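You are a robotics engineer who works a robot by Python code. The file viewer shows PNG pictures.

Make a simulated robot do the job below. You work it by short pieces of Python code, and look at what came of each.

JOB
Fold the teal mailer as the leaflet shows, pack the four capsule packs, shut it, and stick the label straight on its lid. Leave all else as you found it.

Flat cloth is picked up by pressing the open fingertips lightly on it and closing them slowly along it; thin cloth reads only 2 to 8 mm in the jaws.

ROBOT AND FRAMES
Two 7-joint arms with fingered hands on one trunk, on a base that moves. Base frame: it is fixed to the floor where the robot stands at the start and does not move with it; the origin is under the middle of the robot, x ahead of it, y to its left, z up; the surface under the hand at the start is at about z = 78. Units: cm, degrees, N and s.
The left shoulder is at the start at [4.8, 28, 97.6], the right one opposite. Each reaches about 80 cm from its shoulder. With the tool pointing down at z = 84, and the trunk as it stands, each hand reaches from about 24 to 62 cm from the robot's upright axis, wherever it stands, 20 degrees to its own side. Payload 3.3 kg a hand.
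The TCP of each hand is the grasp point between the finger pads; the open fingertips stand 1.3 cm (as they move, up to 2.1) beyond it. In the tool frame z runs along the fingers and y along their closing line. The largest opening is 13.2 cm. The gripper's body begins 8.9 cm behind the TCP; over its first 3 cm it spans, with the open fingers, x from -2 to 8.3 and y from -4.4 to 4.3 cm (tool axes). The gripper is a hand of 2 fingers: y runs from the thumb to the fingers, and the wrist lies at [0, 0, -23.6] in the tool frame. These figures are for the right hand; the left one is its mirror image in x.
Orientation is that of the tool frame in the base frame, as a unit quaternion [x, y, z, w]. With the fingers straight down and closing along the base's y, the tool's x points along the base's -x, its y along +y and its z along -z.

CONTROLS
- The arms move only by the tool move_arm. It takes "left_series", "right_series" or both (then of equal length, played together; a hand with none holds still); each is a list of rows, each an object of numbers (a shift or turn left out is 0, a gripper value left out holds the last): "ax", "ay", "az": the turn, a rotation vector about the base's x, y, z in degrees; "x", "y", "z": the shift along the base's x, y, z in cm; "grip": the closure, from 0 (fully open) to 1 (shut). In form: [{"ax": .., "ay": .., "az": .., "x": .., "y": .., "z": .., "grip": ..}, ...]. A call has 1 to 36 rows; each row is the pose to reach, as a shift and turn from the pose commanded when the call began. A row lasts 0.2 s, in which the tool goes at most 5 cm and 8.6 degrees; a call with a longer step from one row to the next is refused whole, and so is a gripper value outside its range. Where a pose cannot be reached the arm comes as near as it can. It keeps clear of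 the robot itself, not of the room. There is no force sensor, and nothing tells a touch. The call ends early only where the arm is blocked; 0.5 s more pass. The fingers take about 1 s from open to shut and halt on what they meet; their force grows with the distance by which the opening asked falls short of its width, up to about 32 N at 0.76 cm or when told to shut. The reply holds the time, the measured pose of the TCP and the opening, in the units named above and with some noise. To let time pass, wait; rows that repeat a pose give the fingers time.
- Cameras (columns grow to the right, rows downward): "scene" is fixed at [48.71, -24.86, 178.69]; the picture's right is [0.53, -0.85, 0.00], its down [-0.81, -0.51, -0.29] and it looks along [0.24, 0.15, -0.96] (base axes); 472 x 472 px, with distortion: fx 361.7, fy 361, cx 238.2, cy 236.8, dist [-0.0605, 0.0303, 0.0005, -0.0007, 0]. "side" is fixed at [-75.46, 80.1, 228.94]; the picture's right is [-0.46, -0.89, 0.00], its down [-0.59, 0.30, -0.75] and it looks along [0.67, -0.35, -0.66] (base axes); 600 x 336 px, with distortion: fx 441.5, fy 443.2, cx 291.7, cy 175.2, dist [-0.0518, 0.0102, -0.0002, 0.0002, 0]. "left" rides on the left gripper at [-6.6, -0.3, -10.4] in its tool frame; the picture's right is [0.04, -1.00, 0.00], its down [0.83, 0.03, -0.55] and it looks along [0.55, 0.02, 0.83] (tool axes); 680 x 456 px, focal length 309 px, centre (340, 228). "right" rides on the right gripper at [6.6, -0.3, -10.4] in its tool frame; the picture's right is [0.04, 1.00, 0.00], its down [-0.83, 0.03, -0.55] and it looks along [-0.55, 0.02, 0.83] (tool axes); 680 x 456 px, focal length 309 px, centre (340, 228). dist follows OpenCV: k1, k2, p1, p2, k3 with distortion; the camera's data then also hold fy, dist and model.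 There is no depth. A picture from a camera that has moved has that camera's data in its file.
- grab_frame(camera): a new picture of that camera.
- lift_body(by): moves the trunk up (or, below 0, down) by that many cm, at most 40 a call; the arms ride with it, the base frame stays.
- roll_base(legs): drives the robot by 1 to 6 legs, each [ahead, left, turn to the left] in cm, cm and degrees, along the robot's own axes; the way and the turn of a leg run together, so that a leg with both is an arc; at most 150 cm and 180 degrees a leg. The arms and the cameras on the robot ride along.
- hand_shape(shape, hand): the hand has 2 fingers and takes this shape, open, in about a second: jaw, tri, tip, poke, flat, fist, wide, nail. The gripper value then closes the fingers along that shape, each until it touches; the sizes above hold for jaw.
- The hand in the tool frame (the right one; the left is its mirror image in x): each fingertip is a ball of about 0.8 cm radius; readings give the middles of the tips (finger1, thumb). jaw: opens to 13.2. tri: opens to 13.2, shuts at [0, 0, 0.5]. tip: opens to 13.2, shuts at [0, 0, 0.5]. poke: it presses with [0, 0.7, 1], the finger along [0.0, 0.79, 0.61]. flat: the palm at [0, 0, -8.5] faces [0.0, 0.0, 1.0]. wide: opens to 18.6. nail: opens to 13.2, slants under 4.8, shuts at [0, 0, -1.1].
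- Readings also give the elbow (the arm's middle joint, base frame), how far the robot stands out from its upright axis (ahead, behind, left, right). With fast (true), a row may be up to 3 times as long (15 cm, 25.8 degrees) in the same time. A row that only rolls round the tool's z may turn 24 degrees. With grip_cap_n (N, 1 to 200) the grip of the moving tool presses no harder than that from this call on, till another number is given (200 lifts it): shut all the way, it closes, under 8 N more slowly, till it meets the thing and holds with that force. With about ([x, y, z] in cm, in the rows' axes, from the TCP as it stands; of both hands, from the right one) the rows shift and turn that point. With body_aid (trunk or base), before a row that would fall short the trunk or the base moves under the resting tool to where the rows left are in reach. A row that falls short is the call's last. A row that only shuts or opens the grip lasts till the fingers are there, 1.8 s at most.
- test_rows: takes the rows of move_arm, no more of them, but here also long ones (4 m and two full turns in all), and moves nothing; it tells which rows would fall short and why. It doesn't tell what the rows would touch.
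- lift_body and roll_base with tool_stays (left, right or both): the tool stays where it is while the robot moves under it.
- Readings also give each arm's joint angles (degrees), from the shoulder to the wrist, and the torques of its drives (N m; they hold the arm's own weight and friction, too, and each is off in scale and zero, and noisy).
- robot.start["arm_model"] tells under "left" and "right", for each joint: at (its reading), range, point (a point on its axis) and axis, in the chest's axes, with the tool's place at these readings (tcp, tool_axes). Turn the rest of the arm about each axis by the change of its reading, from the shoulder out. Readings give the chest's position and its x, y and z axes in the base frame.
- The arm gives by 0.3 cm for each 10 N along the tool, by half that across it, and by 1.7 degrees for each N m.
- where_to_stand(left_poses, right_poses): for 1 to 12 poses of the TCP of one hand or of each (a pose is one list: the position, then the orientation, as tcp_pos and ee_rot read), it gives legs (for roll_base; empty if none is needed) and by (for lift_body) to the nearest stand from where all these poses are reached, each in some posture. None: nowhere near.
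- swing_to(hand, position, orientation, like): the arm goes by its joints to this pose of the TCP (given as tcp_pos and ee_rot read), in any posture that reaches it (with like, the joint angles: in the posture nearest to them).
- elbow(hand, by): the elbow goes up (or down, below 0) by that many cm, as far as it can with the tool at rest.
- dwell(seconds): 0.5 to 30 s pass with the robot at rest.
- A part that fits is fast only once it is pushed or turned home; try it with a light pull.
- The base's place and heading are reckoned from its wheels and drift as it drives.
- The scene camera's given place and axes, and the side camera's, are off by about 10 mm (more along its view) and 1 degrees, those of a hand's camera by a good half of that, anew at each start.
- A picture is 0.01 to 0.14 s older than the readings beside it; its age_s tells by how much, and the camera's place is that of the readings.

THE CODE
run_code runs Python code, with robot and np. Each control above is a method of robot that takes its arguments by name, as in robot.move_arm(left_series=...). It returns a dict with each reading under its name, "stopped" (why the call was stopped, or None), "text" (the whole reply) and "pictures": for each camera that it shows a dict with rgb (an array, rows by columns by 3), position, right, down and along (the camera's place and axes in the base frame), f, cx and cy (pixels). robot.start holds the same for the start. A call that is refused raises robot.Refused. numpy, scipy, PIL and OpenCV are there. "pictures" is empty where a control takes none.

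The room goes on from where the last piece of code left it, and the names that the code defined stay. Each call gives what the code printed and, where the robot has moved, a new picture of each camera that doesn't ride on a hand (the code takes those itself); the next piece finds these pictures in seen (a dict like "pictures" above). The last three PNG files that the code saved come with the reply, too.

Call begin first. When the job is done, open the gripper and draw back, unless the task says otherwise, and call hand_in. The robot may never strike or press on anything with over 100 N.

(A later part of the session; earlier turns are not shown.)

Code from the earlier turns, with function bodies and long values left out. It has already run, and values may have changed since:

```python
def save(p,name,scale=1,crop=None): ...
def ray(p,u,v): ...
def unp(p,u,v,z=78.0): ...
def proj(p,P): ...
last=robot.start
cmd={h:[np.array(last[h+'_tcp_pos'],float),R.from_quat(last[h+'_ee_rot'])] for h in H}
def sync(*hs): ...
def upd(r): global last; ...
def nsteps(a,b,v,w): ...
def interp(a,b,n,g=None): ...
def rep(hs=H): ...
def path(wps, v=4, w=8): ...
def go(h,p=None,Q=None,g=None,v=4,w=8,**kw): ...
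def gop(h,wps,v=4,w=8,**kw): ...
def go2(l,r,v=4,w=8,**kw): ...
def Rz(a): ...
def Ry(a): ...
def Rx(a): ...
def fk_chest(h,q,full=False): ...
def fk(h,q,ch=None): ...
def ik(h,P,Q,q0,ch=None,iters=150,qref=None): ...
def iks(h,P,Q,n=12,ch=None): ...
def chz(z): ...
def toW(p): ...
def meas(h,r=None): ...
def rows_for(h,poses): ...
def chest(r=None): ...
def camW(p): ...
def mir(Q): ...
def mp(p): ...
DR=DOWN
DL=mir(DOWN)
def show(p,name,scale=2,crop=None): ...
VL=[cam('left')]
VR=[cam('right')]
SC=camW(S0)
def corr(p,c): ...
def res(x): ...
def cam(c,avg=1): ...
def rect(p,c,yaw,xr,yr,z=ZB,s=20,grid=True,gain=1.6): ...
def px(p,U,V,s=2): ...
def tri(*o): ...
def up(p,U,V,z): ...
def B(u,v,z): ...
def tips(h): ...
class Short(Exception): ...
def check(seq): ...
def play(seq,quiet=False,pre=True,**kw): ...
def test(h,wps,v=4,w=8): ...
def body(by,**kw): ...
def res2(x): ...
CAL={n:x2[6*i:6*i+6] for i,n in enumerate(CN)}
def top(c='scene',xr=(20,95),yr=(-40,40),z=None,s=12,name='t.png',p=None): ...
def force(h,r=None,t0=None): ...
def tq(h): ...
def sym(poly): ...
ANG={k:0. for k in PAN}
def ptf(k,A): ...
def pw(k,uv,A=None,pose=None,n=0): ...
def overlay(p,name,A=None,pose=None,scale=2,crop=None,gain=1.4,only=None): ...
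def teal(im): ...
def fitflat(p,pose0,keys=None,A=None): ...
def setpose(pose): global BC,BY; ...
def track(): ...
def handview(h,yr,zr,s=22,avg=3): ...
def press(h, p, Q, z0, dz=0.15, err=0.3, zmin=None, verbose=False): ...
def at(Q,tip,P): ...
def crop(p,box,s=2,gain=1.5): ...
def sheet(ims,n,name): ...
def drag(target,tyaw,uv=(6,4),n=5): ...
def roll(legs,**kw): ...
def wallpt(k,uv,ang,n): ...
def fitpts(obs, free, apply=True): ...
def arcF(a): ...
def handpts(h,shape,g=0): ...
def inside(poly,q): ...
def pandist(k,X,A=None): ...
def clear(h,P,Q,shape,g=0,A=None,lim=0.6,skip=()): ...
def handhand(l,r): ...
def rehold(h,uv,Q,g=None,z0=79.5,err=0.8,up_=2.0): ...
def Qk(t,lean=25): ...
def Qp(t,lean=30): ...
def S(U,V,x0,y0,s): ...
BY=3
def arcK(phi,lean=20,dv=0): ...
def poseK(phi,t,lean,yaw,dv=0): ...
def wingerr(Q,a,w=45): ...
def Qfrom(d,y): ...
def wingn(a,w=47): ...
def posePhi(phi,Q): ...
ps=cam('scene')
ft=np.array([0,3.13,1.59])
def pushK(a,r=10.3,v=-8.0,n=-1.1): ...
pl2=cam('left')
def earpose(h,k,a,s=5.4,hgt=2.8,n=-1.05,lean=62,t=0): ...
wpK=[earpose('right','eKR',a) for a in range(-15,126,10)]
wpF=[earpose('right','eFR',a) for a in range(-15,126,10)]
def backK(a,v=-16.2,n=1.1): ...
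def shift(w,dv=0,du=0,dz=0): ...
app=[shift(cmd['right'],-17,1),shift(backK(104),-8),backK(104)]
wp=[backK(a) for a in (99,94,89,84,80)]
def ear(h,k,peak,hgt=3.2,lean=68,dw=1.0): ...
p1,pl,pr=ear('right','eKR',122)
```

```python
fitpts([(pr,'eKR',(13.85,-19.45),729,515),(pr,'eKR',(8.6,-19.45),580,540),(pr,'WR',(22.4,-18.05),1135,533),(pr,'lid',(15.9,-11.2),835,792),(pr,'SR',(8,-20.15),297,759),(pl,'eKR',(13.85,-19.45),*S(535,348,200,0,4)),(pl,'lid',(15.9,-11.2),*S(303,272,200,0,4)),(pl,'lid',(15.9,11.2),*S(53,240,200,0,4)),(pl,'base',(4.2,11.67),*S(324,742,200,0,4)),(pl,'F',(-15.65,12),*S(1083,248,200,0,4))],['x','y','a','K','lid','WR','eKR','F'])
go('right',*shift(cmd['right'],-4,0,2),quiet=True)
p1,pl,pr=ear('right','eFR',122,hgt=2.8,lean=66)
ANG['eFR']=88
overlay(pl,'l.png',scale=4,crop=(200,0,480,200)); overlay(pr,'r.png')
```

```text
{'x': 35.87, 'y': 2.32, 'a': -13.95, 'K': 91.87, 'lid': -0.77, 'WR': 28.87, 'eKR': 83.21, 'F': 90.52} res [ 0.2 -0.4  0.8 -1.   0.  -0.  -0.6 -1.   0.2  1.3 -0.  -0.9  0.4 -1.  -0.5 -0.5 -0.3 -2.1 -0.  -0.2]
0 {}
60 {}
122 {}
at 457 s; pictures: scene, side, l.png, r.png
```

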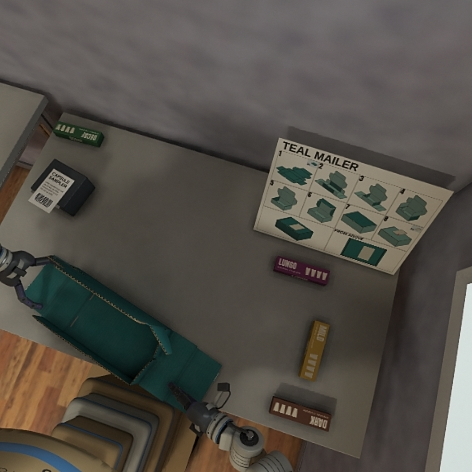

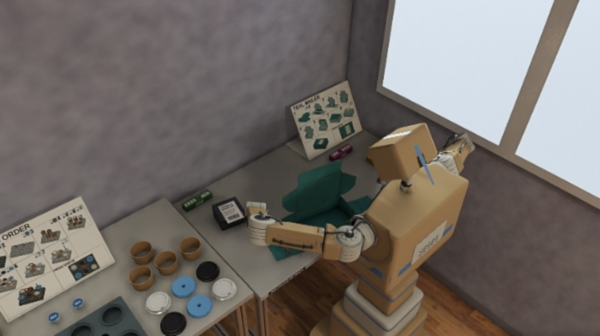

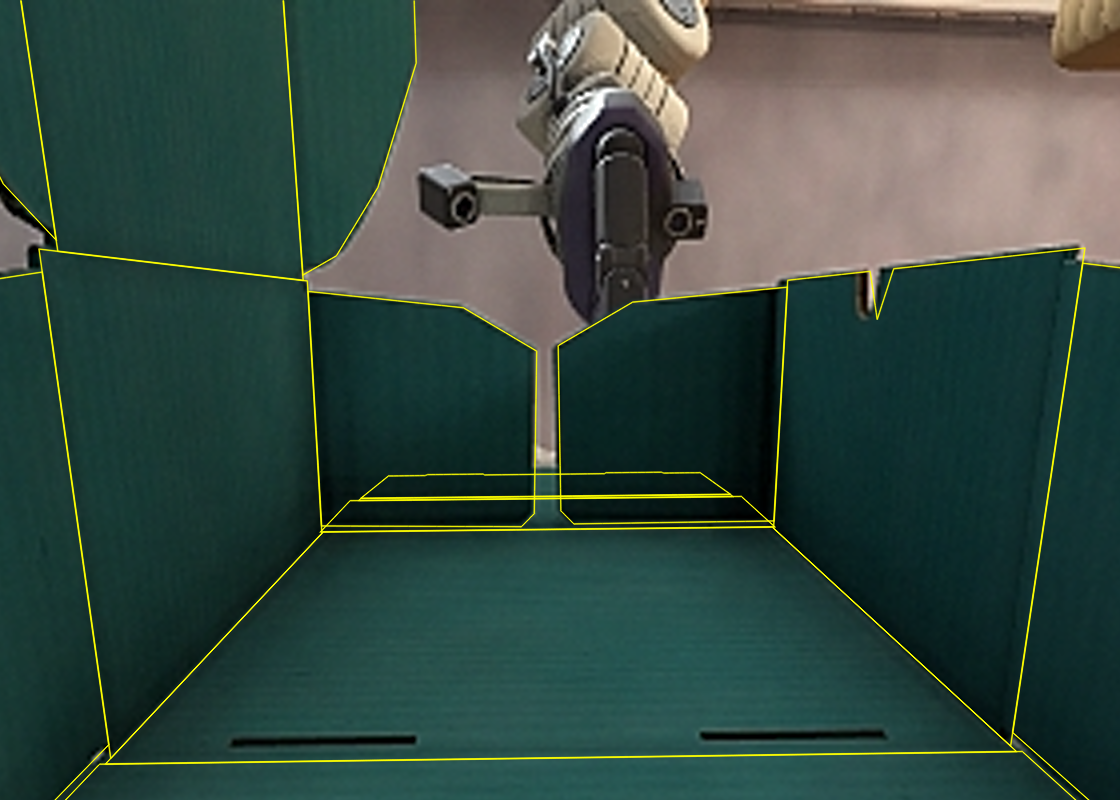

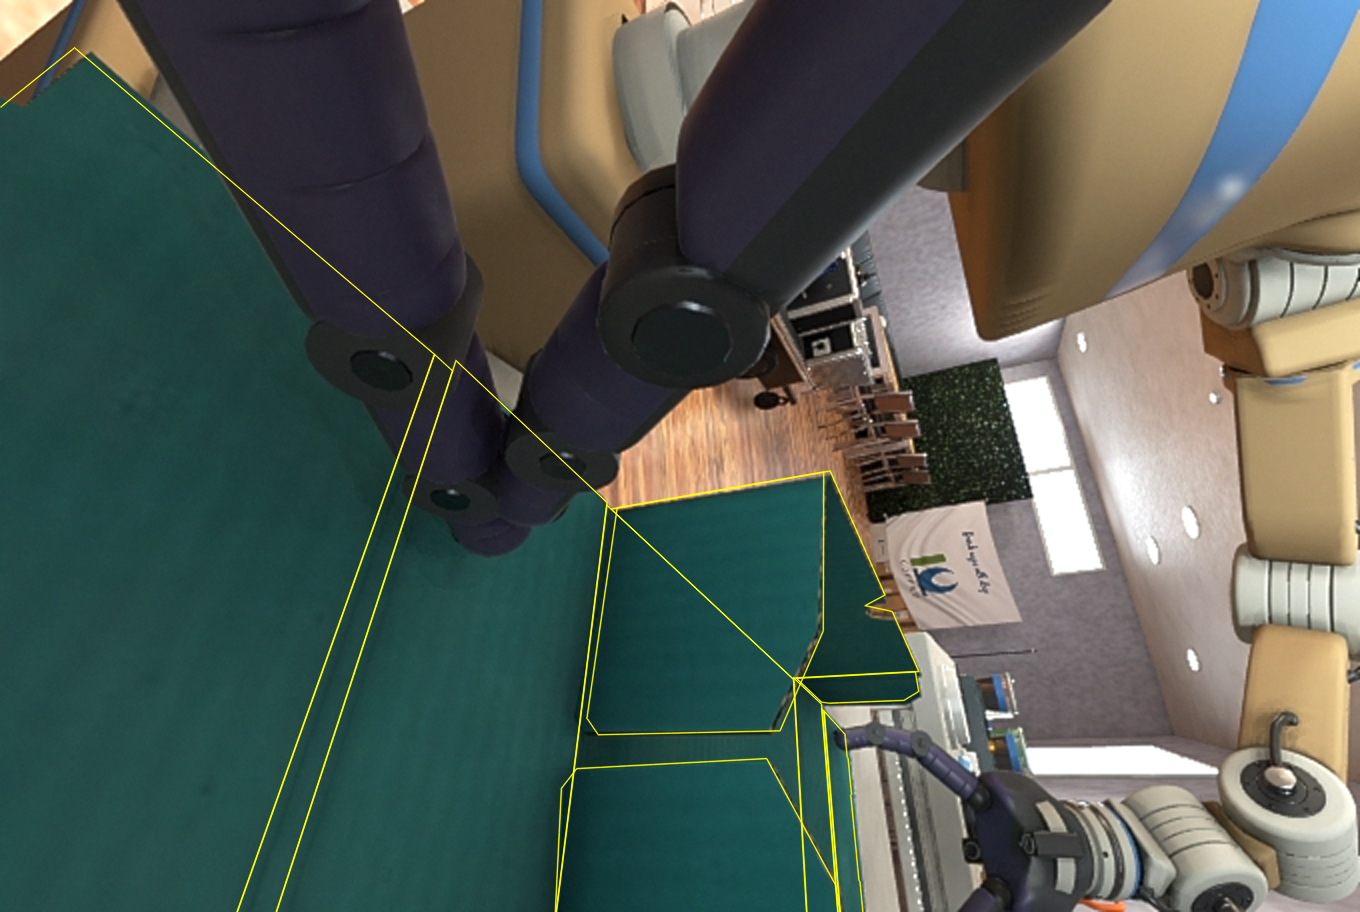

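```python
ANG['eFR']=85
_hp=handpts
def handpts(h,shape,g=0):
    S_,nm=_hp(h,shape,g); sx=1 if h=='left' else -1
    return np.vstack([S_,[(2.7*sx,-.5,-11.3,1.2),(2.7*sx,-.5,-13,1.2)]]),nm+['sens','sens']
go('left',cmd['left'][0]+[0,2,4],v=2,quiet=True); go('left',(42,30,90),quiet=True)
Qf=Rz(BY-8)*Rx(55)*Rz(180)*DR
p0=B(-9.3,-9.5,80.3); piv=B(0,14,0)
wp=[(at(Qf,ft,B(-10.5,-20,82)),Qf),(at(Qf,ft,B(-10,-9.5,80.3)),Qf)]
for w_ in wp: print(clear('right',*w_,'flat',0,lim=.5))
gop('right',wp,v=2.5,quiet=True)
wp=[(at(Rz(a)*Qf,ft,piv+Rz(a).apply(p0-piv)),Rz(a)*Qf) for a in (0,4,8,12,16)]
gop('right',wp,v=.7,w=2)
setpose((39.8,2.2,1)); ps=cam('scene'); pl=cam('left'); overlay(ps,'s.png',scale=4,crop=(0,140,300,410)); overlay(pl,'l.png',scale=1.5)
```

```text
{}
{}
Traceback (most recent call last):
  File "code80", line 12, in <module>
    gop('right',wp,v=2.5,quiet=True)
    ~~~^^^^^^^^^^^^^^^^^^^^^^^^^^^^^
  File "code3", line 57, in gop
    def gop(h,wps,v=4,w=8,**kw): return play(path({h:wps},v,w),**kw)
                                        ~~~~^^^^^^^^^^^^^^^^^^^^^^^^
  File "code23", line 12, in play
    if not ok: raise Short(t)
               ^^^^^^^^^^^^^^
Short: right hand would fall short: row 3, 4, 5, 6 (row 3: joint 4 at its end (1 is at the shoulder); short by 1.7 cm and 3.0 degrees; another posture of the arm reaches the last pose; with body_aid the robot looks for a place from which the rows are in reach)
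at 460 s; pictures: scene, side
```

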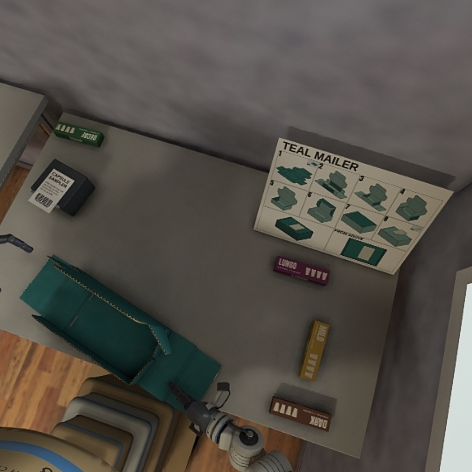

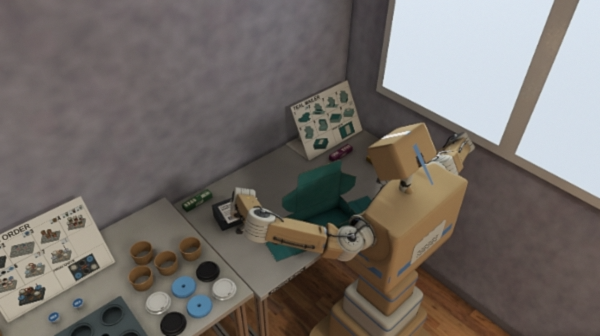

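```python
go('right',cmd['right'][0]+[0,-1,2],quiet=True)
roll([[-5,0,0]]); body(3,tool_stays='both')
setpose((35.87,2.32,-13.95))
Qf=Rz(BY-2)*Rx(60)*Rz(180)*DR
p0=B(-9.2,-9.5,80.3); piv=B(0,14,0)
wp=[(at(Qf,ft,B(-10.5,-18,82)),Qf),(at(Qf,ft,B(-10,-9.5,80.3)),Qf)]
for w_ in wp: print(clear('right',*w_,'flat',0,lim=.5))
gop('right',wp,v=2.5,quiet=True)
wp=[(at(Rz(a)*Qf,ft,piv+Rz(a).apply(p0-piv)),Rz(a)*Qf) for a in (0,4,8,12,16)]
gop('right',wp,v=.7,w=2)
setpose((39.8,2.2,1)); ps=cam('scene'); pl=cam('left'); overlay(ps,'s.png',scale=4,crop=(0,140,300,410)); overlay(pl,'l.png',scale=1.5)
```

```text
robot [-4.24  0.05] 0.10000000000000142 None
chest [ -3.4    0.08 118.81] None
left at [37.38 30.04 89.8 ] err [0. 0. 0.] rot err 0.0 open 10.54 j [109, 46, -128, 81, -53, 43, -62]
right at [ 23.11 -17.26  86.29] err [0. 0. 0.] rot err 0.0 open 0.0 j [54, 76, -103, 123, -3, 17, -138]
{}
{}
right at [30.72 -7.88 83.8 ] err [-0.18 -0.16 -0.01] rot err 0.3 open 0.0 j [66, 48, -99, 101, -20, 19, -132]
at 469 s; pictures: scene, side, s.png, l.png
```

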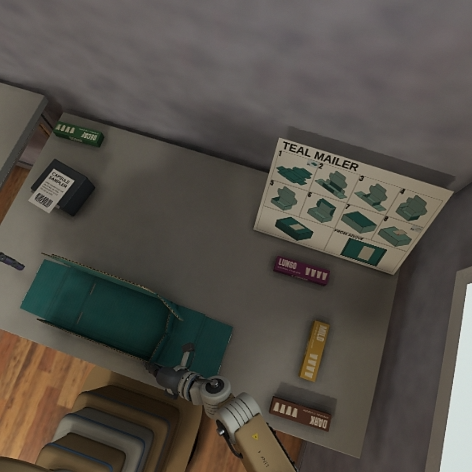

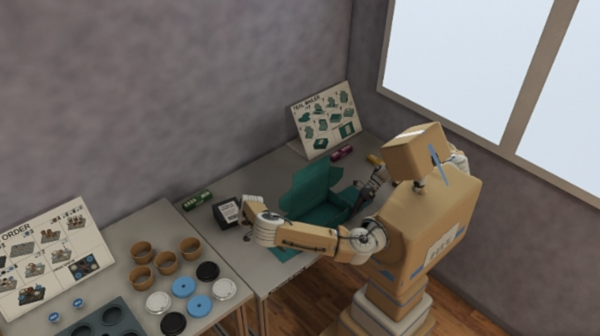

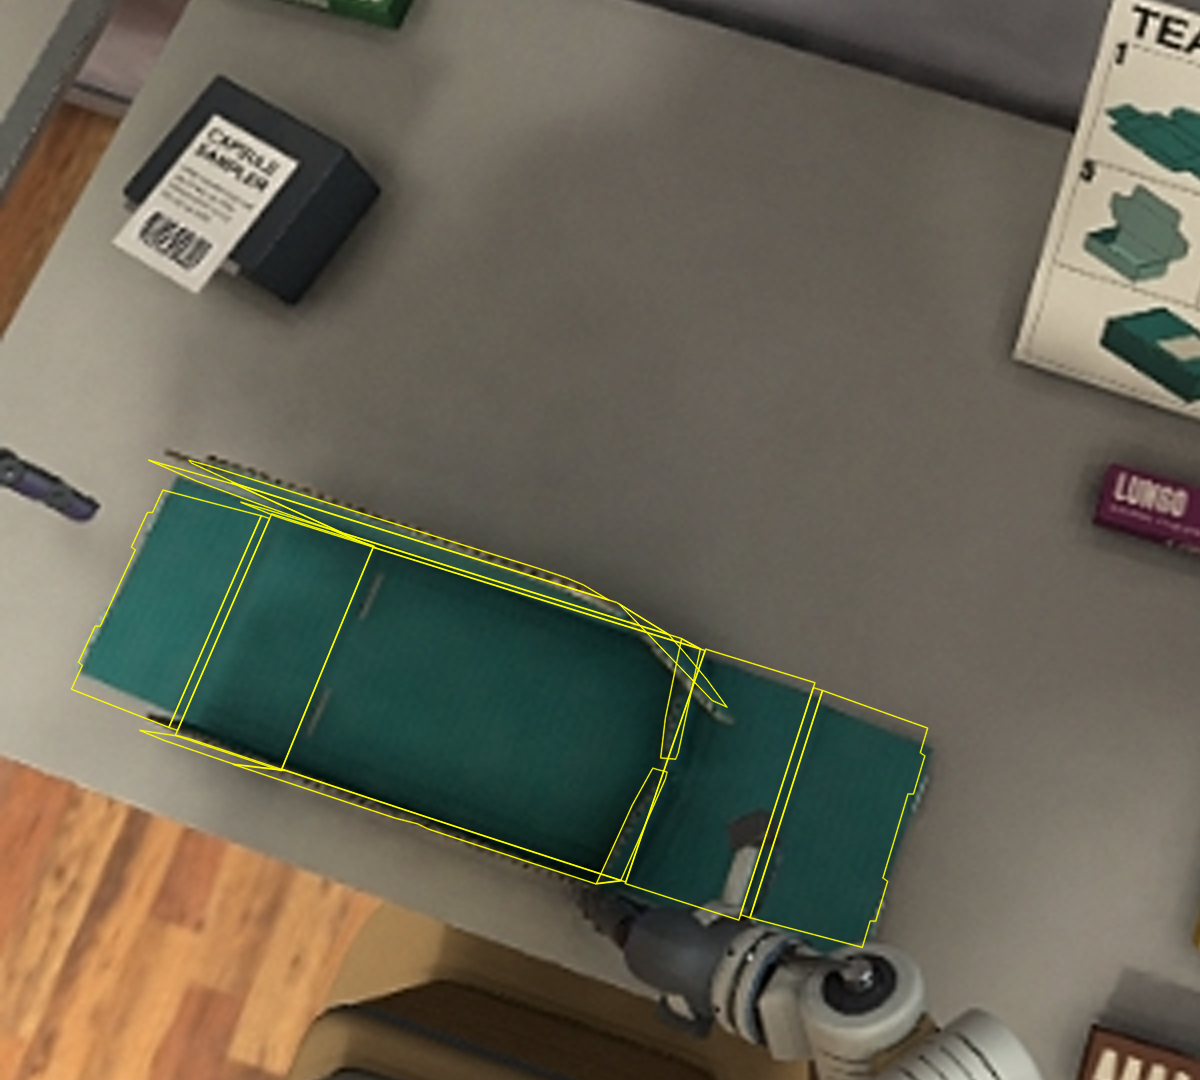

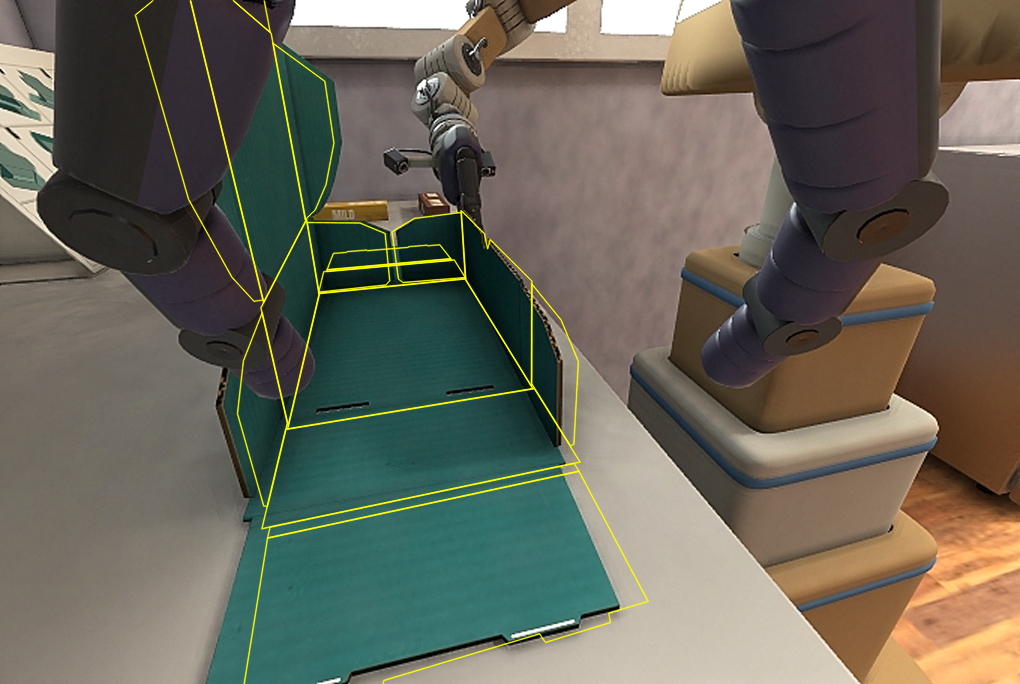

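```python
fitpts([(pl,'base',(4.2,11.67),342,407,1.5),(pl,'base',(-4.2,11.67),470,390,1.5),(pl,'IL',(-7.3,28.35),619,605,1.5),(pl,'SL',(8,20.15),244,520,1.5),(pl,'F',(-15.65,-12),462,212,1.5),(ps,'IR',(7.3,-28.35),*S(932,748,0,140,4)),(ps,'IL',(7.3,28.35),*S(177,478,0,140,4))],['x','y','a'])
go('right',cmd['right'][0]+[-3,-10,6],quiet=True)
go('left',g=0.55,quiet=True); th=np.array(last['left_fingertips'][1])
Ql=Rz(BY-90)*Ry(-20)*DL
p0=B(-6.6,10,83.2); piv=B(0,-14,0)
wp=[(at(Ql,th,B(-5,14,90)),Ql),(at(Ql,th,B(-5.5,10,83.2)),Ql)]
for w_ in wp: print(clear('left',*w_,'jaw',.55,lim=.5))
gop('left',wp,v=2.5,quiet=True)
wp=[(at(Rz(a)*Ql,th,piv+Rz(a).apply(p0-piv)),Rz(a)*Ql) for a in (0,4,8,12,16)]
gop('left',wp,v=.7,w=2)
go('left',cmd['left'][0]+[1.5,0,0],quiet=True); go('left',cmd['left'][0]+[2,9,9],quiet=True)
setpose((36.3,1.3,13)); ps=cam('scene'); pl=cam('left'); overlay(ps,'s.png',scale=4,crop=(0,140,300,410)); overlay(pl,'l.png')
```

```text
{'x': 39.94, 'y': 1.74, 'a': -1.11} res [-0.1 -1.5  0.1 -0.9  0.5  0.3 -0.6 -0.3 -1.1  1.3  0.5 -0.9  0.6 -0.1]
{}
{}
left at [23.38  8.35 83.63] err [-0.06 -0.03 -0.04] rot err 0.1 open 5.84 j [93, 23, -112, 129, -53, -22, 23]
at 482 s; pictures: scene, side, s.png, l.png
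```

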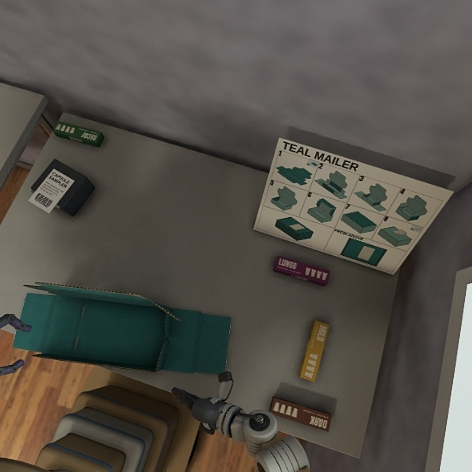

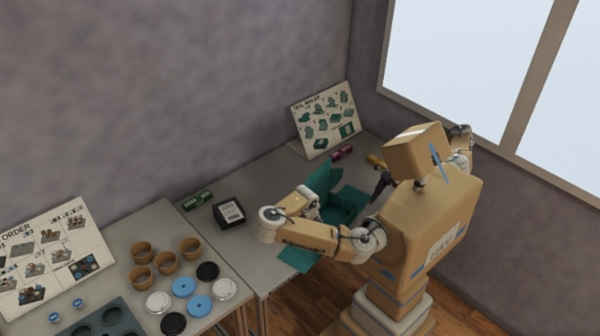

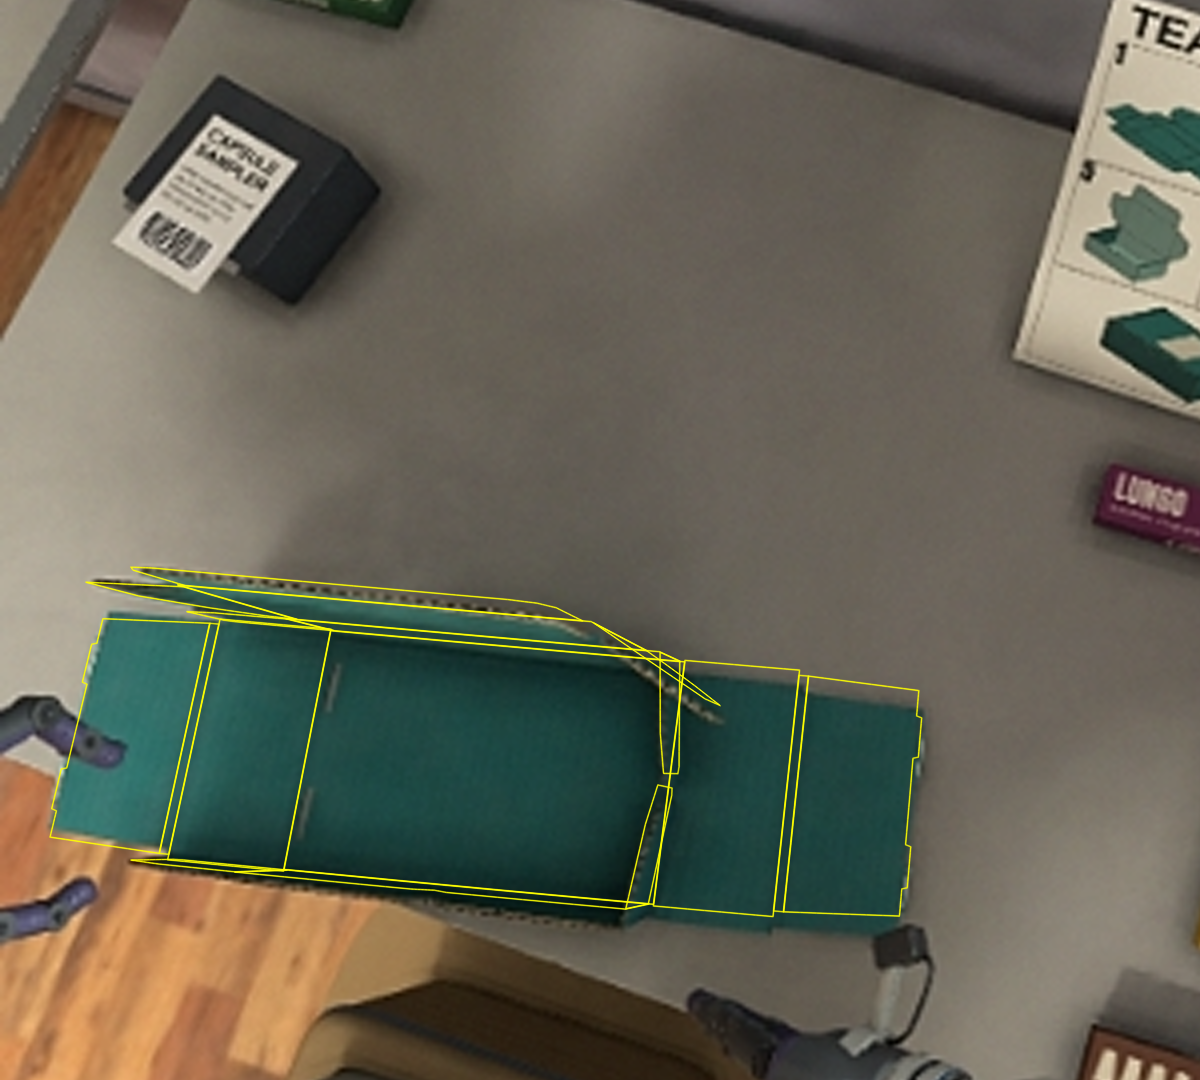

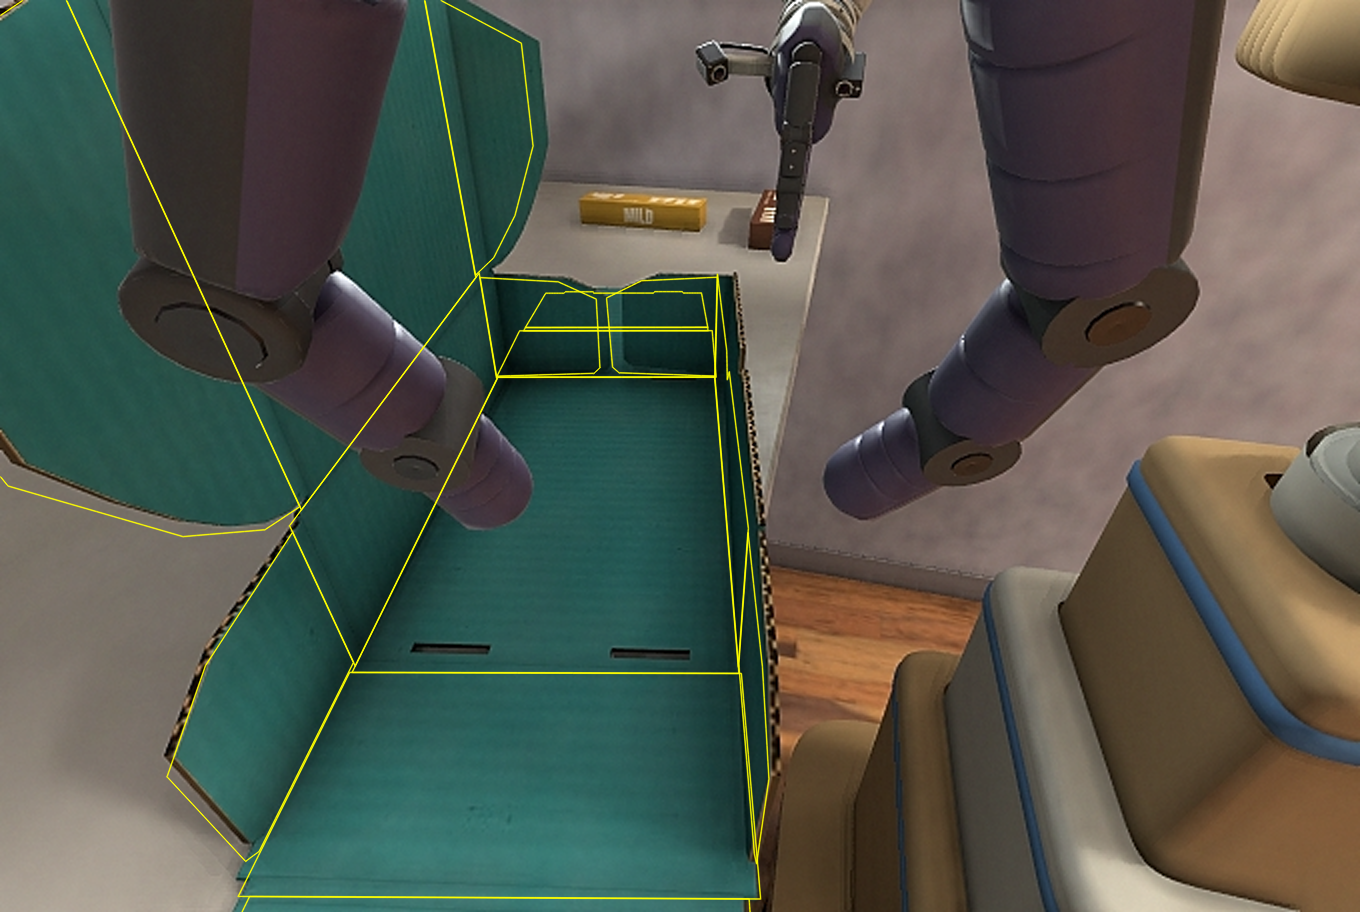

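```python
fitpts([(pl,'base',(4.2,11.67),450,648),(pl,'base',(-4.2,11.67),650,654),(pl,'SL',(8,20.15),238,879),(pl,'eKL',(13.85,19.45),168,755),(pl,'F',(-15.65,-12),735,274),(pl,'eFL',(-13.85,19.45),776,770),(pl,'WR',(28,-18.05),540,42),(pl,'lid',(15.9,-11.2),486,270),(ps,'IR',(7.3,-28.35),*S(922,710,0,140,4)),(ps,'IL',(7.3,28.35),*S(108,612,0,140,4))],['x','y','a','K','F','lid'])
go('right',(28,-24,96),Rz(130)*Ry(-15)*DR,quiet=True)
upd(robot.hand_shape(shape='jaw',hand='right'))
go('right',(30,-16,96),Rz(70)*Ry(-12)*DR,g=0.65,quiet=True)
for yaw,tilt,uv,g in ((90,15,(-.5,0),.72),(60,15,(0,-1),.65),(45,12,(0.5,-2),.6),(30,10,(0.5,-3),.6),(45,8,(0,-3),.6)):
    Q=Rz(BY+yaw)*Ry(-tilt)*DR; P=B(*uv,79.6)
    print(yaw,clear('right',P,Q,'jaw',g,lim=1.5,skip=('base','table')),handhand((B(0,8,88),Rz(BY)*Rx(-20)*DL,'jaw',.4),(P,Q,'jaw',g)))
    test('right',[(P+[0,0,13],Q),(P-[0,0,1],Q)])
```

```text
{'x': 36.12, 'y': 0.9, 'a': 11.49, 'K': 91.07, 'F': 86.24, 'lid': 1.72} res [ 0.2 -1.   1.  -0.4 -1.2  1.9 -0.5 -0.1 -0.1  0.1  0.1 -1.8  0.4 -1.4  0.6 -1.1  0.9 -0.9  1.1  0.1]
90 {} (1.3, 'f1mid', 'sens')
right True 
60 {} (2.5, 'f1mid', 'sens')
right True 
45 {} (2.6, 'f1mid', 'palm')
right True 
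30 {} (2.3, 'f1mid', 'palm')
right True 
45 {} (3.0, 'f1mid', 'palm')
right True
at 487 s; pictures: scene, side
```

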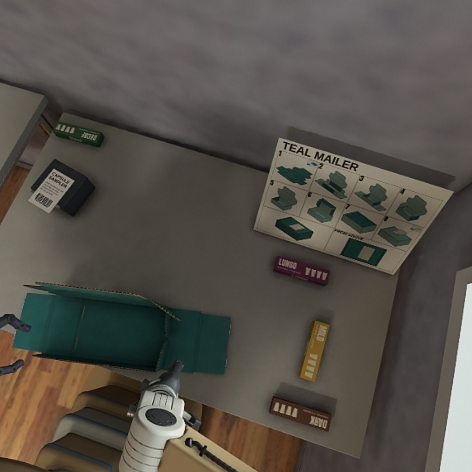

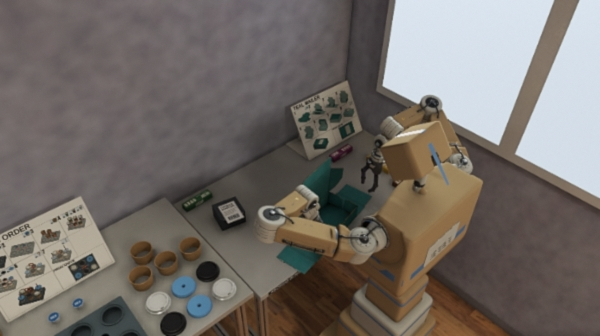

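```python
QhR=Rz(BY+50)*Ry(-13)*DR
def pathclear(h,wps,shape,g=0,lim=.5,A=None,skip=()):
    out={}
    for p_,Q_,_ in path({h:wps},2,8)[h]:
        for k,v in clear(h,p_,Q_,shape,g,A,lim,skip).items(): out[k]=min(out.get(k,9),v)
    return out
wp=[(B(-4,-4,93),QhR,0.6),(B(-.5,-3,89),QhR),(B(0,-3,81.5),QhR)]
print(pathclear('right',wp,'jaw',.6))
gop('right',wp,v=3,quiet=True); press('right',B(0,-3,0),QhR,79.7,dz=.25,err=0.8)
go('left',(32,30,92),Rz(-130)*Ry(-20)*DL,quiet=True)
upd(robot.hand_shape(shape='flat',hand='left')); print(last['left_fingertips'])
e=earpose('left','eKL',-20,hgt=3,lean=68); wp=[shift(e,8,0,4),e]
print(pathclear('left',wp,'flat')); test('left',wp+[earpose('left','eKL',a,hgt=3,lean=68) for a in range(0,125,20)])
S_,nm=handpts('left','flat'); print(wp[0][1].apply(S_[-7:,:3])+wp[0][0])
```

```text
{}
right pressed: cmd z 78.70 lag 0.92 tips [33.56 -0.26 79.11 39.74 -3.58 79.12]
[[-0.05, 3.07, 1.65], [-0.03, 2.15, 0.25]]
{}
left True 
[[37.24 48.98 97.57]
 [46.39 38.62 93.05]
 [46.5  40.06 93.62]
 [44.33 41.7  94.44]
 [42.19 42.21 94.81]
 [36.91 37.08 93.43]
 [36.59 38.63 94.06]]
at 496 s; pictures: scene, side
```

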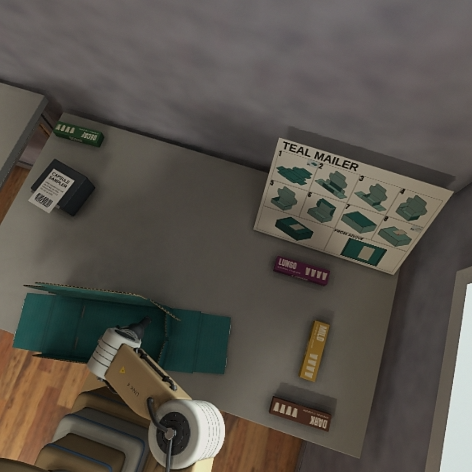

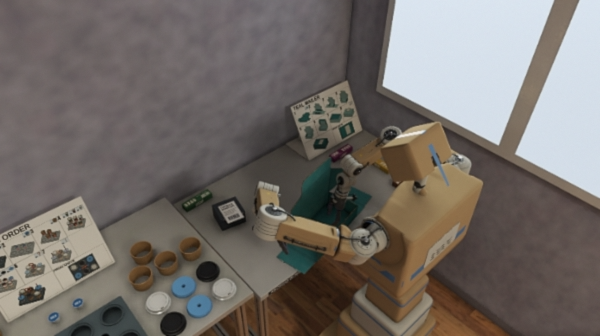

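```python
VLc=[corr(p,CAL['left']) for p in VL]; VRc=[corr(p,CAL['right']) for p in VR]; SCc=corr(SC,CAL['scene'])
print(tri((VRc[2],857,73),(SCc,112/2.5*2,236/2.5*2)))
for z in (84,86,88,90): print(z,up(VLc[0],580,266,z),up(VLc[0],700,200,z+1),up(VLc[0],1000,280,z))
print(tri((VLc[0],838,225),(VRc[2],433,66)),tri((VLc[0],1003,195),(VRc[2],536,21)))
```

```text
(array([94.37, 49.97, 85.31]), np.float64(0.27))
84 [26.66 51.93 84.  ] [34.18 61.15 85.  ] [58.67 58.37 84.  ]
86 [27.71 49.69 86.  ] [34.78 58.25 87.  ] [57.74 55.73 86.  ]
88 [28.76 47.45 88.  ] [35.39 55.35 89.  ] [56.81 53.09 88.  ]
90 [29.81 45.2  90.  ] [35.99 52.44 91.  ] [55.88 50.45 90.  ]
(array([45.78, 58.34, 86.64]), np.float64(0.16)) (array([57.23, 60.15, 89.99]), np.float64(0.75))
at 496 s; pictures: none, as the robot has not moved
```

```python
p1,pr,pl=ear('left','eKL',124,hgt=2.8,lean=66); ANG['eKL']=86
a=crop(pl,(0,0,680,456),1)
go('left',*shift(cmd['left'],4,0,2),quiet=True)
p1,pr,pl=ear('left','eFL',124,hgt=3.0,lean=64); ANG['eFL']=86
overlay(pl,'l.png'); overlay(pr,'r.png')
```

```text
0 {}
60 {}
124 {}
0 {}
60 {}
124 {}
at 522 s; pictures: scene, side, l.png, r.png
```

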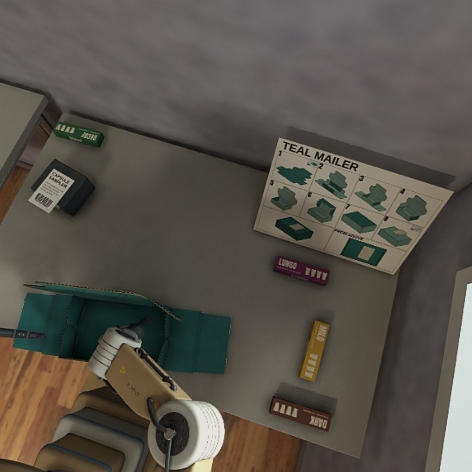

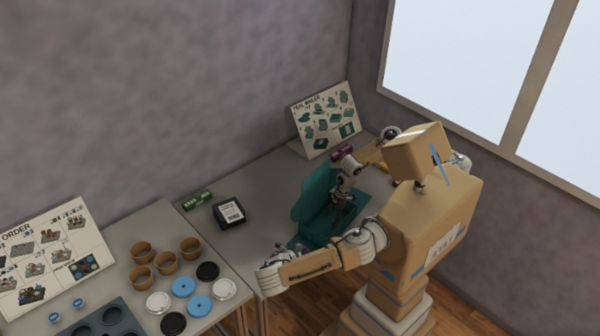

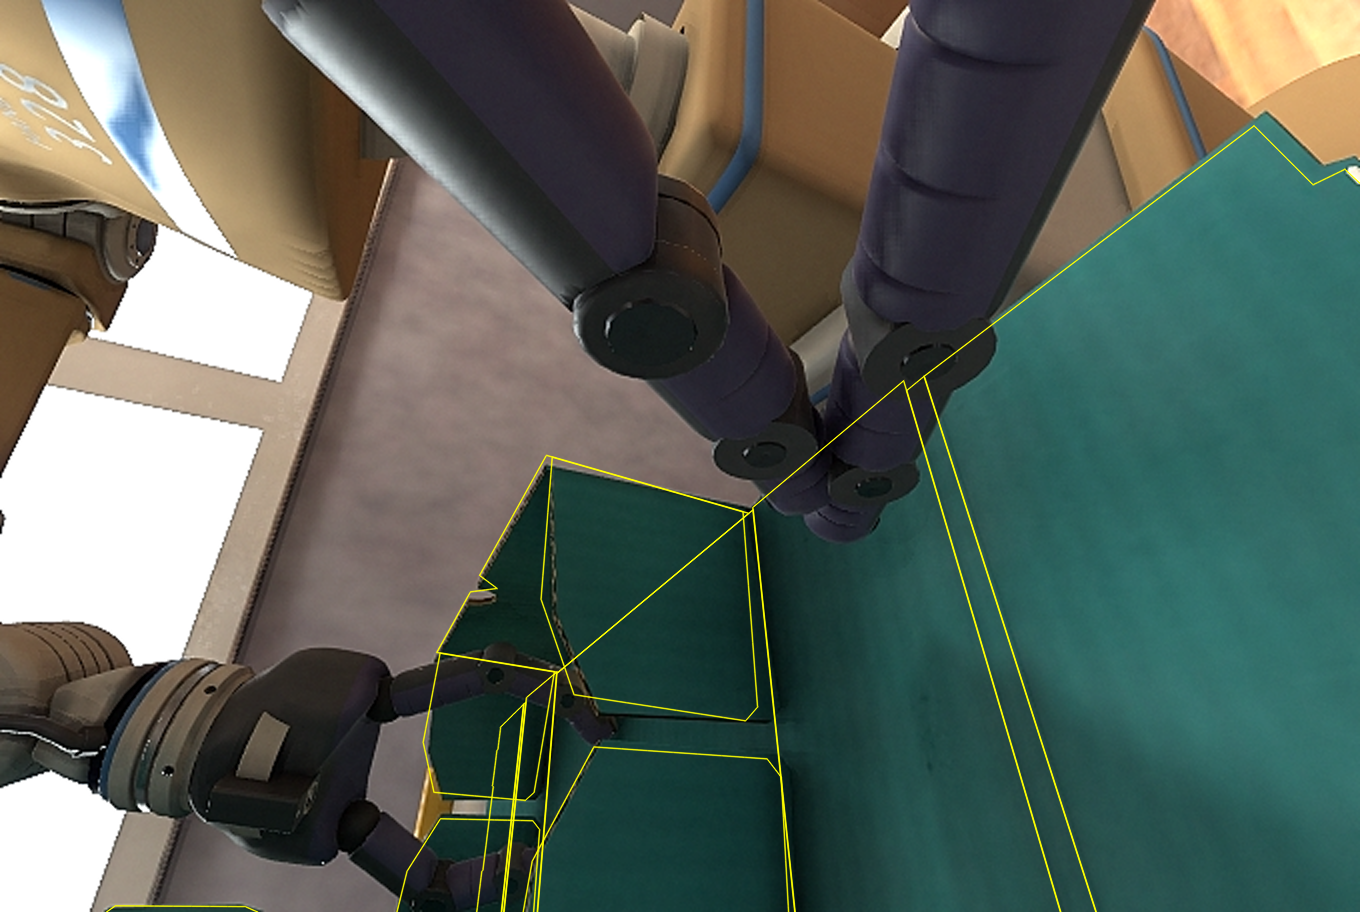

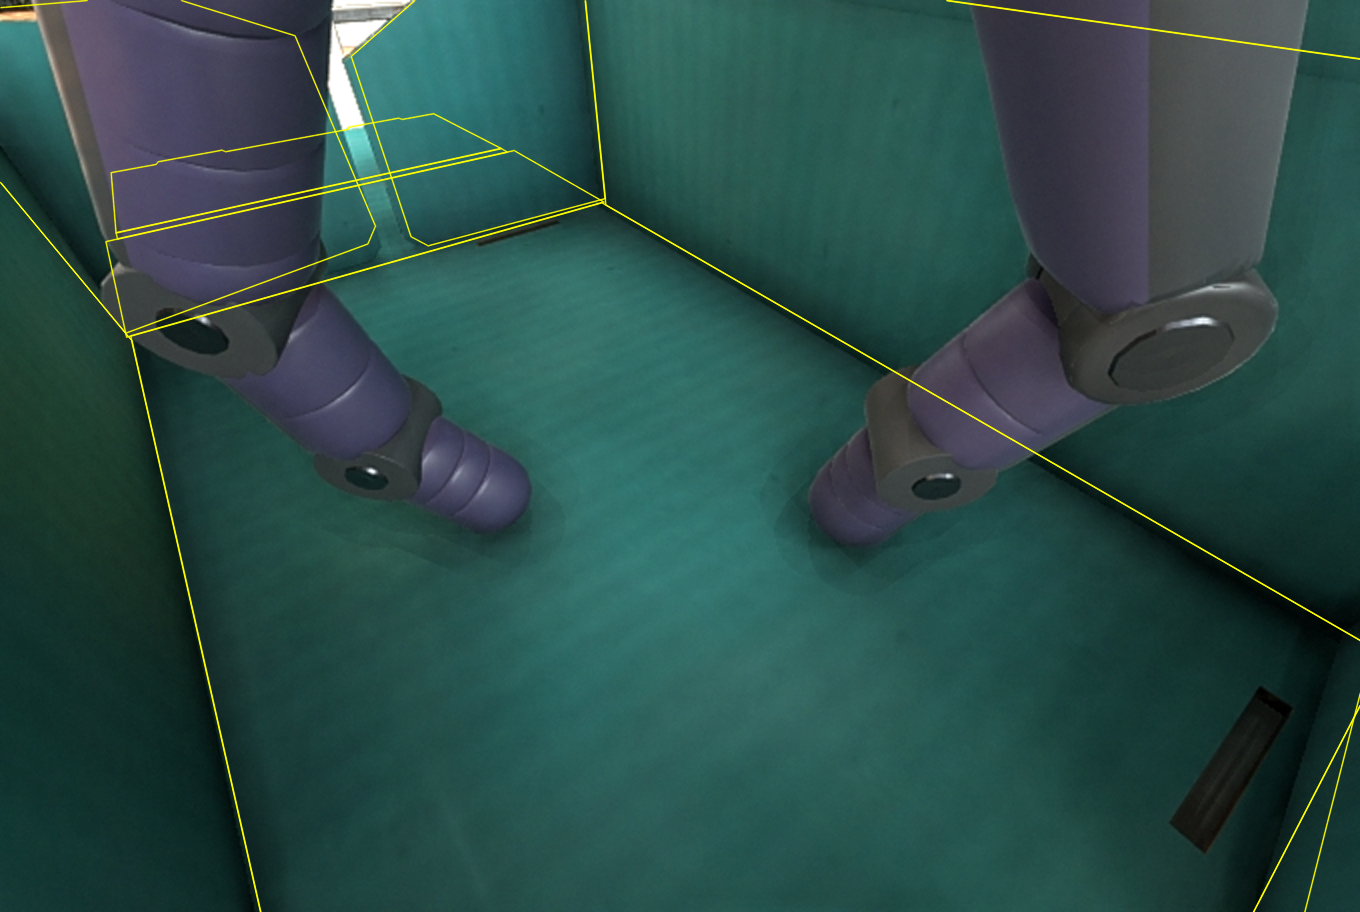

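```python
ANG.update(eKL=85,eFL=83,F=88,K=92,lid=0)
def backKL(a,v=16.4,n=1.1):
    Q=Rz(BY)*mir(Ry(8)*Rx(64)*Rz(180)*DR); A=dict(ANG,K=a,lid=0,WL=0)
    return (at(Q,ft,pw('WL',(24.5,v),A,n=n)[0]),Q)
app=[shift(cmd['left'],3,0,8),backKL(102)]
wp=[backKL(a) for a in (95,90,85,80,75,70)]
print(pathclear('left',app,'flat',lim=1),clear('left',*wp[-1],'flat',0,dict(ANG,K=73,lid=-4,WL=-5),lim=1))
gop('left',app,v=3,quiet=True); gop('left',wp,v=.8,quiet=True)
gop('left',[backKL(85),backKL(100)],v=1,quiet=True)
go('left',*shift(cmd['left'],6,-3,0),quiet=True)
go('left',B(-2,28,95),Rz(BY-100)*Ry(-25)*DL,quiet=True)
upd(robot.hand_shape(shape='jaw',hand='left'))
pl=cam('left'); ANG.update(K=87,lid=-3); overlay(pl,'l.png')
```

```text
{} {'WL:thdist': 0.9, 'WL:thdistTIP': 0.7, 'WL:f1mid': 0.5, 'WL:f1dist': 0.5, 'WL:f1distTIP': 0.3}
at 534 s; pictures: scene, side, l.png
```

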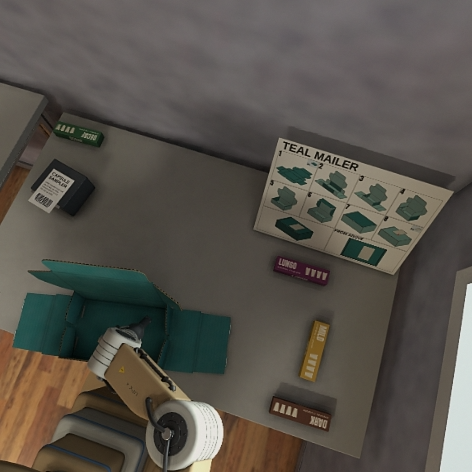

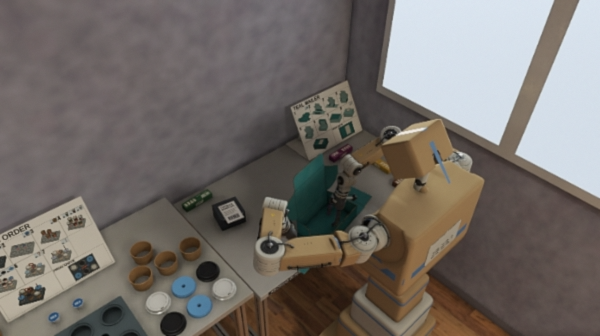

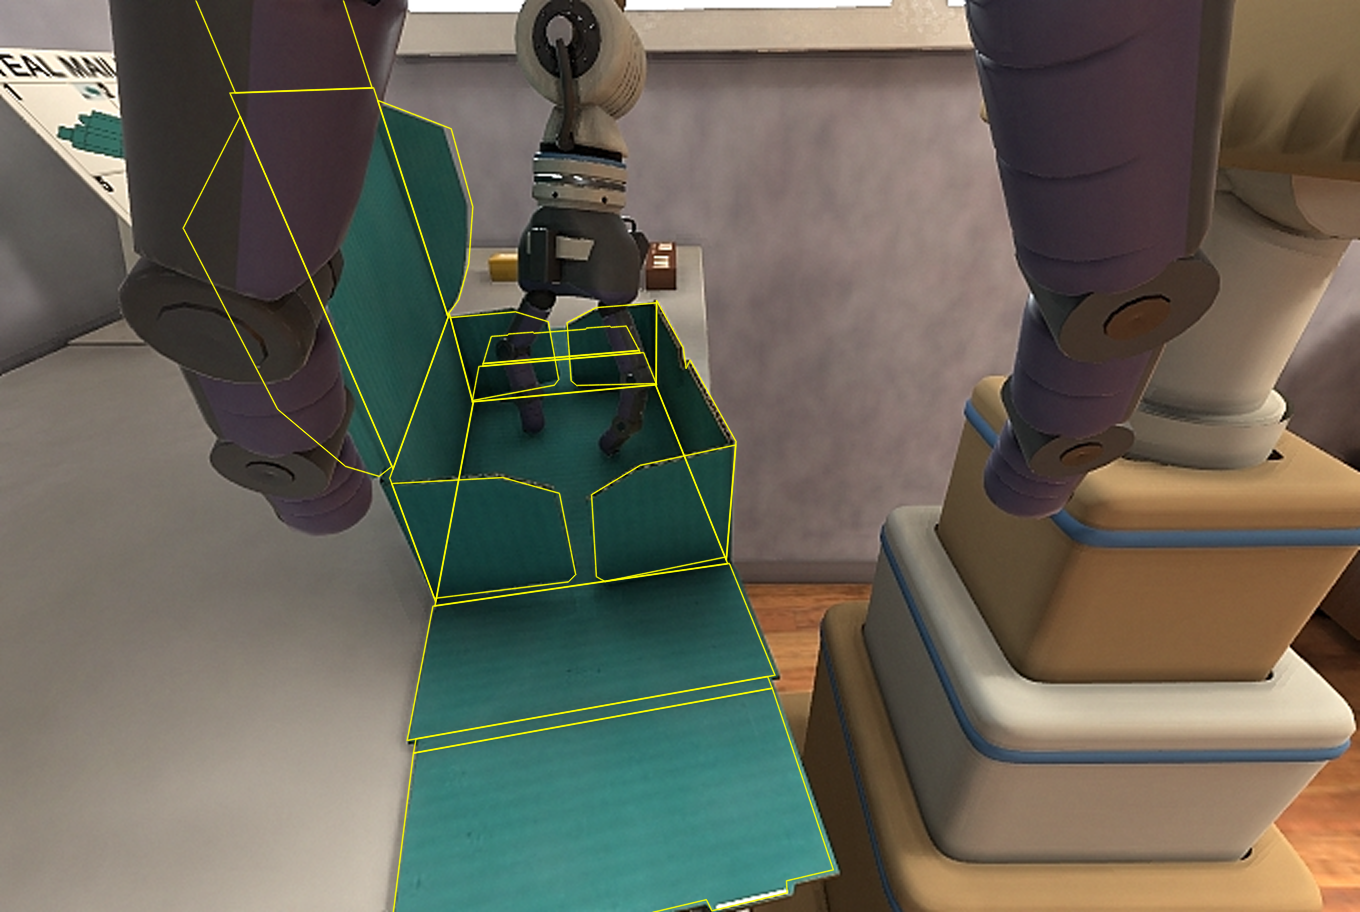

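```python
fitpts([(pl,'SL',(8,20.15),406,742),(pl,'SL',(-8,20.15),779,679),(pl,'IL',(-7.3,28.35),838,874),(pl,'F',(-15.65,12),734,440),(pl,'F',(-15.65,-12),658,302),(pl,'K',(15.75,12),383,478),(pl,'WR',(28,-18.05),444,129)],['x','y','a','K','F','lid'])
go('left',B(-6,34,90),Rz(BY-30)*Rx(-15)*DL,quiet=True)
upd(robot.hand_shape(shape='poke',hand='left')); pk=np.array(last['left_fingertips'][1]); print(last['left_fingertips'])
def sideA(sd,S_,phi): return dict(ANG,**{'S'+sd:S_,'P'+sd:phi/2,'I'+sd:phi/2})
def Qside(sd,lean,yaw=0,t=0):
    Q=Rz(-yaw)*Ry(-t)*Rx(lean)*DR
    return Rz(BY)*(mir(Q) if sd=='L' else Q)
def hook(sd,S_,phi,u=-6.0,s=6.0,n=-1.0,lean=30):
    sg=1 if sd=='L' else -1; Q=Qside(sd,lean)
    return (at(Q,pk,pw('I'+sd,(u,sg*(20.8+s)),sideA(sd,S_,phi),n=n)[0]),Q)
app=[shift(hook('L',0,0,u=-6.4,s=9.5,n=-1.5),0,0,6),hook('L',0,0,u=-6.4,s=9.5,n=-1.5),hook('L',0,0,u=-6.4,n=-1.4)]
print(pw('IL',(-6.4,26.8)),up(pl,700,440,78),up(pl,810,780,78))
st=[(5,3),(12,8),(20,14),(30,22),(40,28),(50,30),(60,30),(70,30),(80,30),(89,32)]
wp=[hook('L',*s_) for s_ in st]
for s_,w_ in zip(st,wp): print(s_,clear('left',*w_,'poke',0,sideA('L',*s_),lim=.4))
test('left',app+wp+[hook('L',90,f,lean=30-(f-32)*.3) for f in (50,70,90,105)])
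```

```text
{'x': 35.92, 'y': 0.98, 'a': 11.21, 'K': 84.11, 'F': 89.71, 'lid': -1.86} res [-1.5  0.1  0.6  0.6  0.8 -0.2 -0.4 -1.6  0.5  0.5 -0.2 -1.2 -0.   0.2]
[[-0.04, 0.94, -2.81], [-0.04, 0.21, 0.52]]
[[24.43 26.02 78.18]] [27.1 -3.  78. ] [23.51 23.91 78.  ]
(5, 3) {'IL:thmid': 0.2, 'IL:thdist': 0.2, 'IL:thdistTIP': 0.1}
(12, 8) {'IL:thdist': 0.4, 'IL:thdistTIP': 0.1}
(20, 14) {'IL:thdistTIP': 0.1}
(30, 22) {'IL:thdistTIP': 0.1}
(40, 28) {'IL:thdistTIP': 0.1}
(50, 30) {'IL:thdistTIP': 0.1}
(60, 30) {'IL:thdistTIP': 0.1}
(70, 30) {'IL:thdistTIP': 0.0}
(80, 30) {'IL:thdistTIP': 0.0}
(89, 32) {'IL:thdistTIP': 0.0}
left True
at 538 s; pictures: scene, side
```

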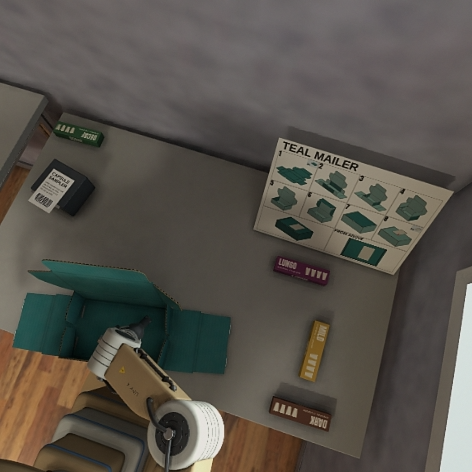

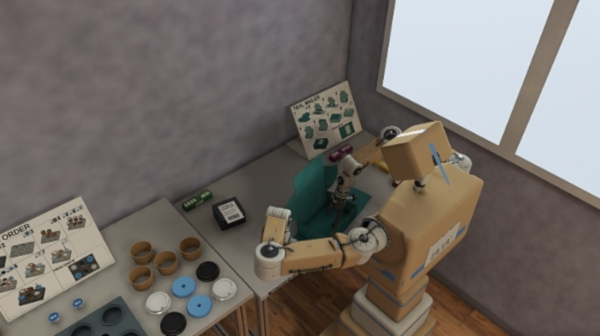

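```python
gop('left',app[:2],v=2.5,quiet=True); a=crop(cam('left'),(0,0,680,456),1)
gop('left',app[2:],v=1,quiet=True); b=crop(cam('left'),(0,0,680,456),1)
gop('left',[hook('L',5,3,u=-6.3),hook('L',12,8,u=-5.8),hook('L',20,14,u=-5.3),hook('L',30,22,u=-5)],v=.8); c=crop(cam('left'),(0,0,680,456),1)
gop('left',[hook('L',*s_,u=-5) for s_ in st[4:7]],v=.8); pl=cam('left')
sheet([a,b,c,crop(cam('right'),(0,0,680,456),1)],2,'a.png'); overlay(pl,'l.png',A=sideA('L',60,30))
```

```text
left at [26.27 24.07 87.11] err [-0.02  0.01  0.12] rot err 0.3 open 0.0 j [95, 68, -111, 128, -47, 1, 67]
left at [27.54 17.52 92.02] err [-0.05  0.01  0.07] rot err 0.4 open 0.0 j [100, 56, -104, 132, -52, 0, 86]
at 548 s; pictures: scene, side, a.png, l.png
```

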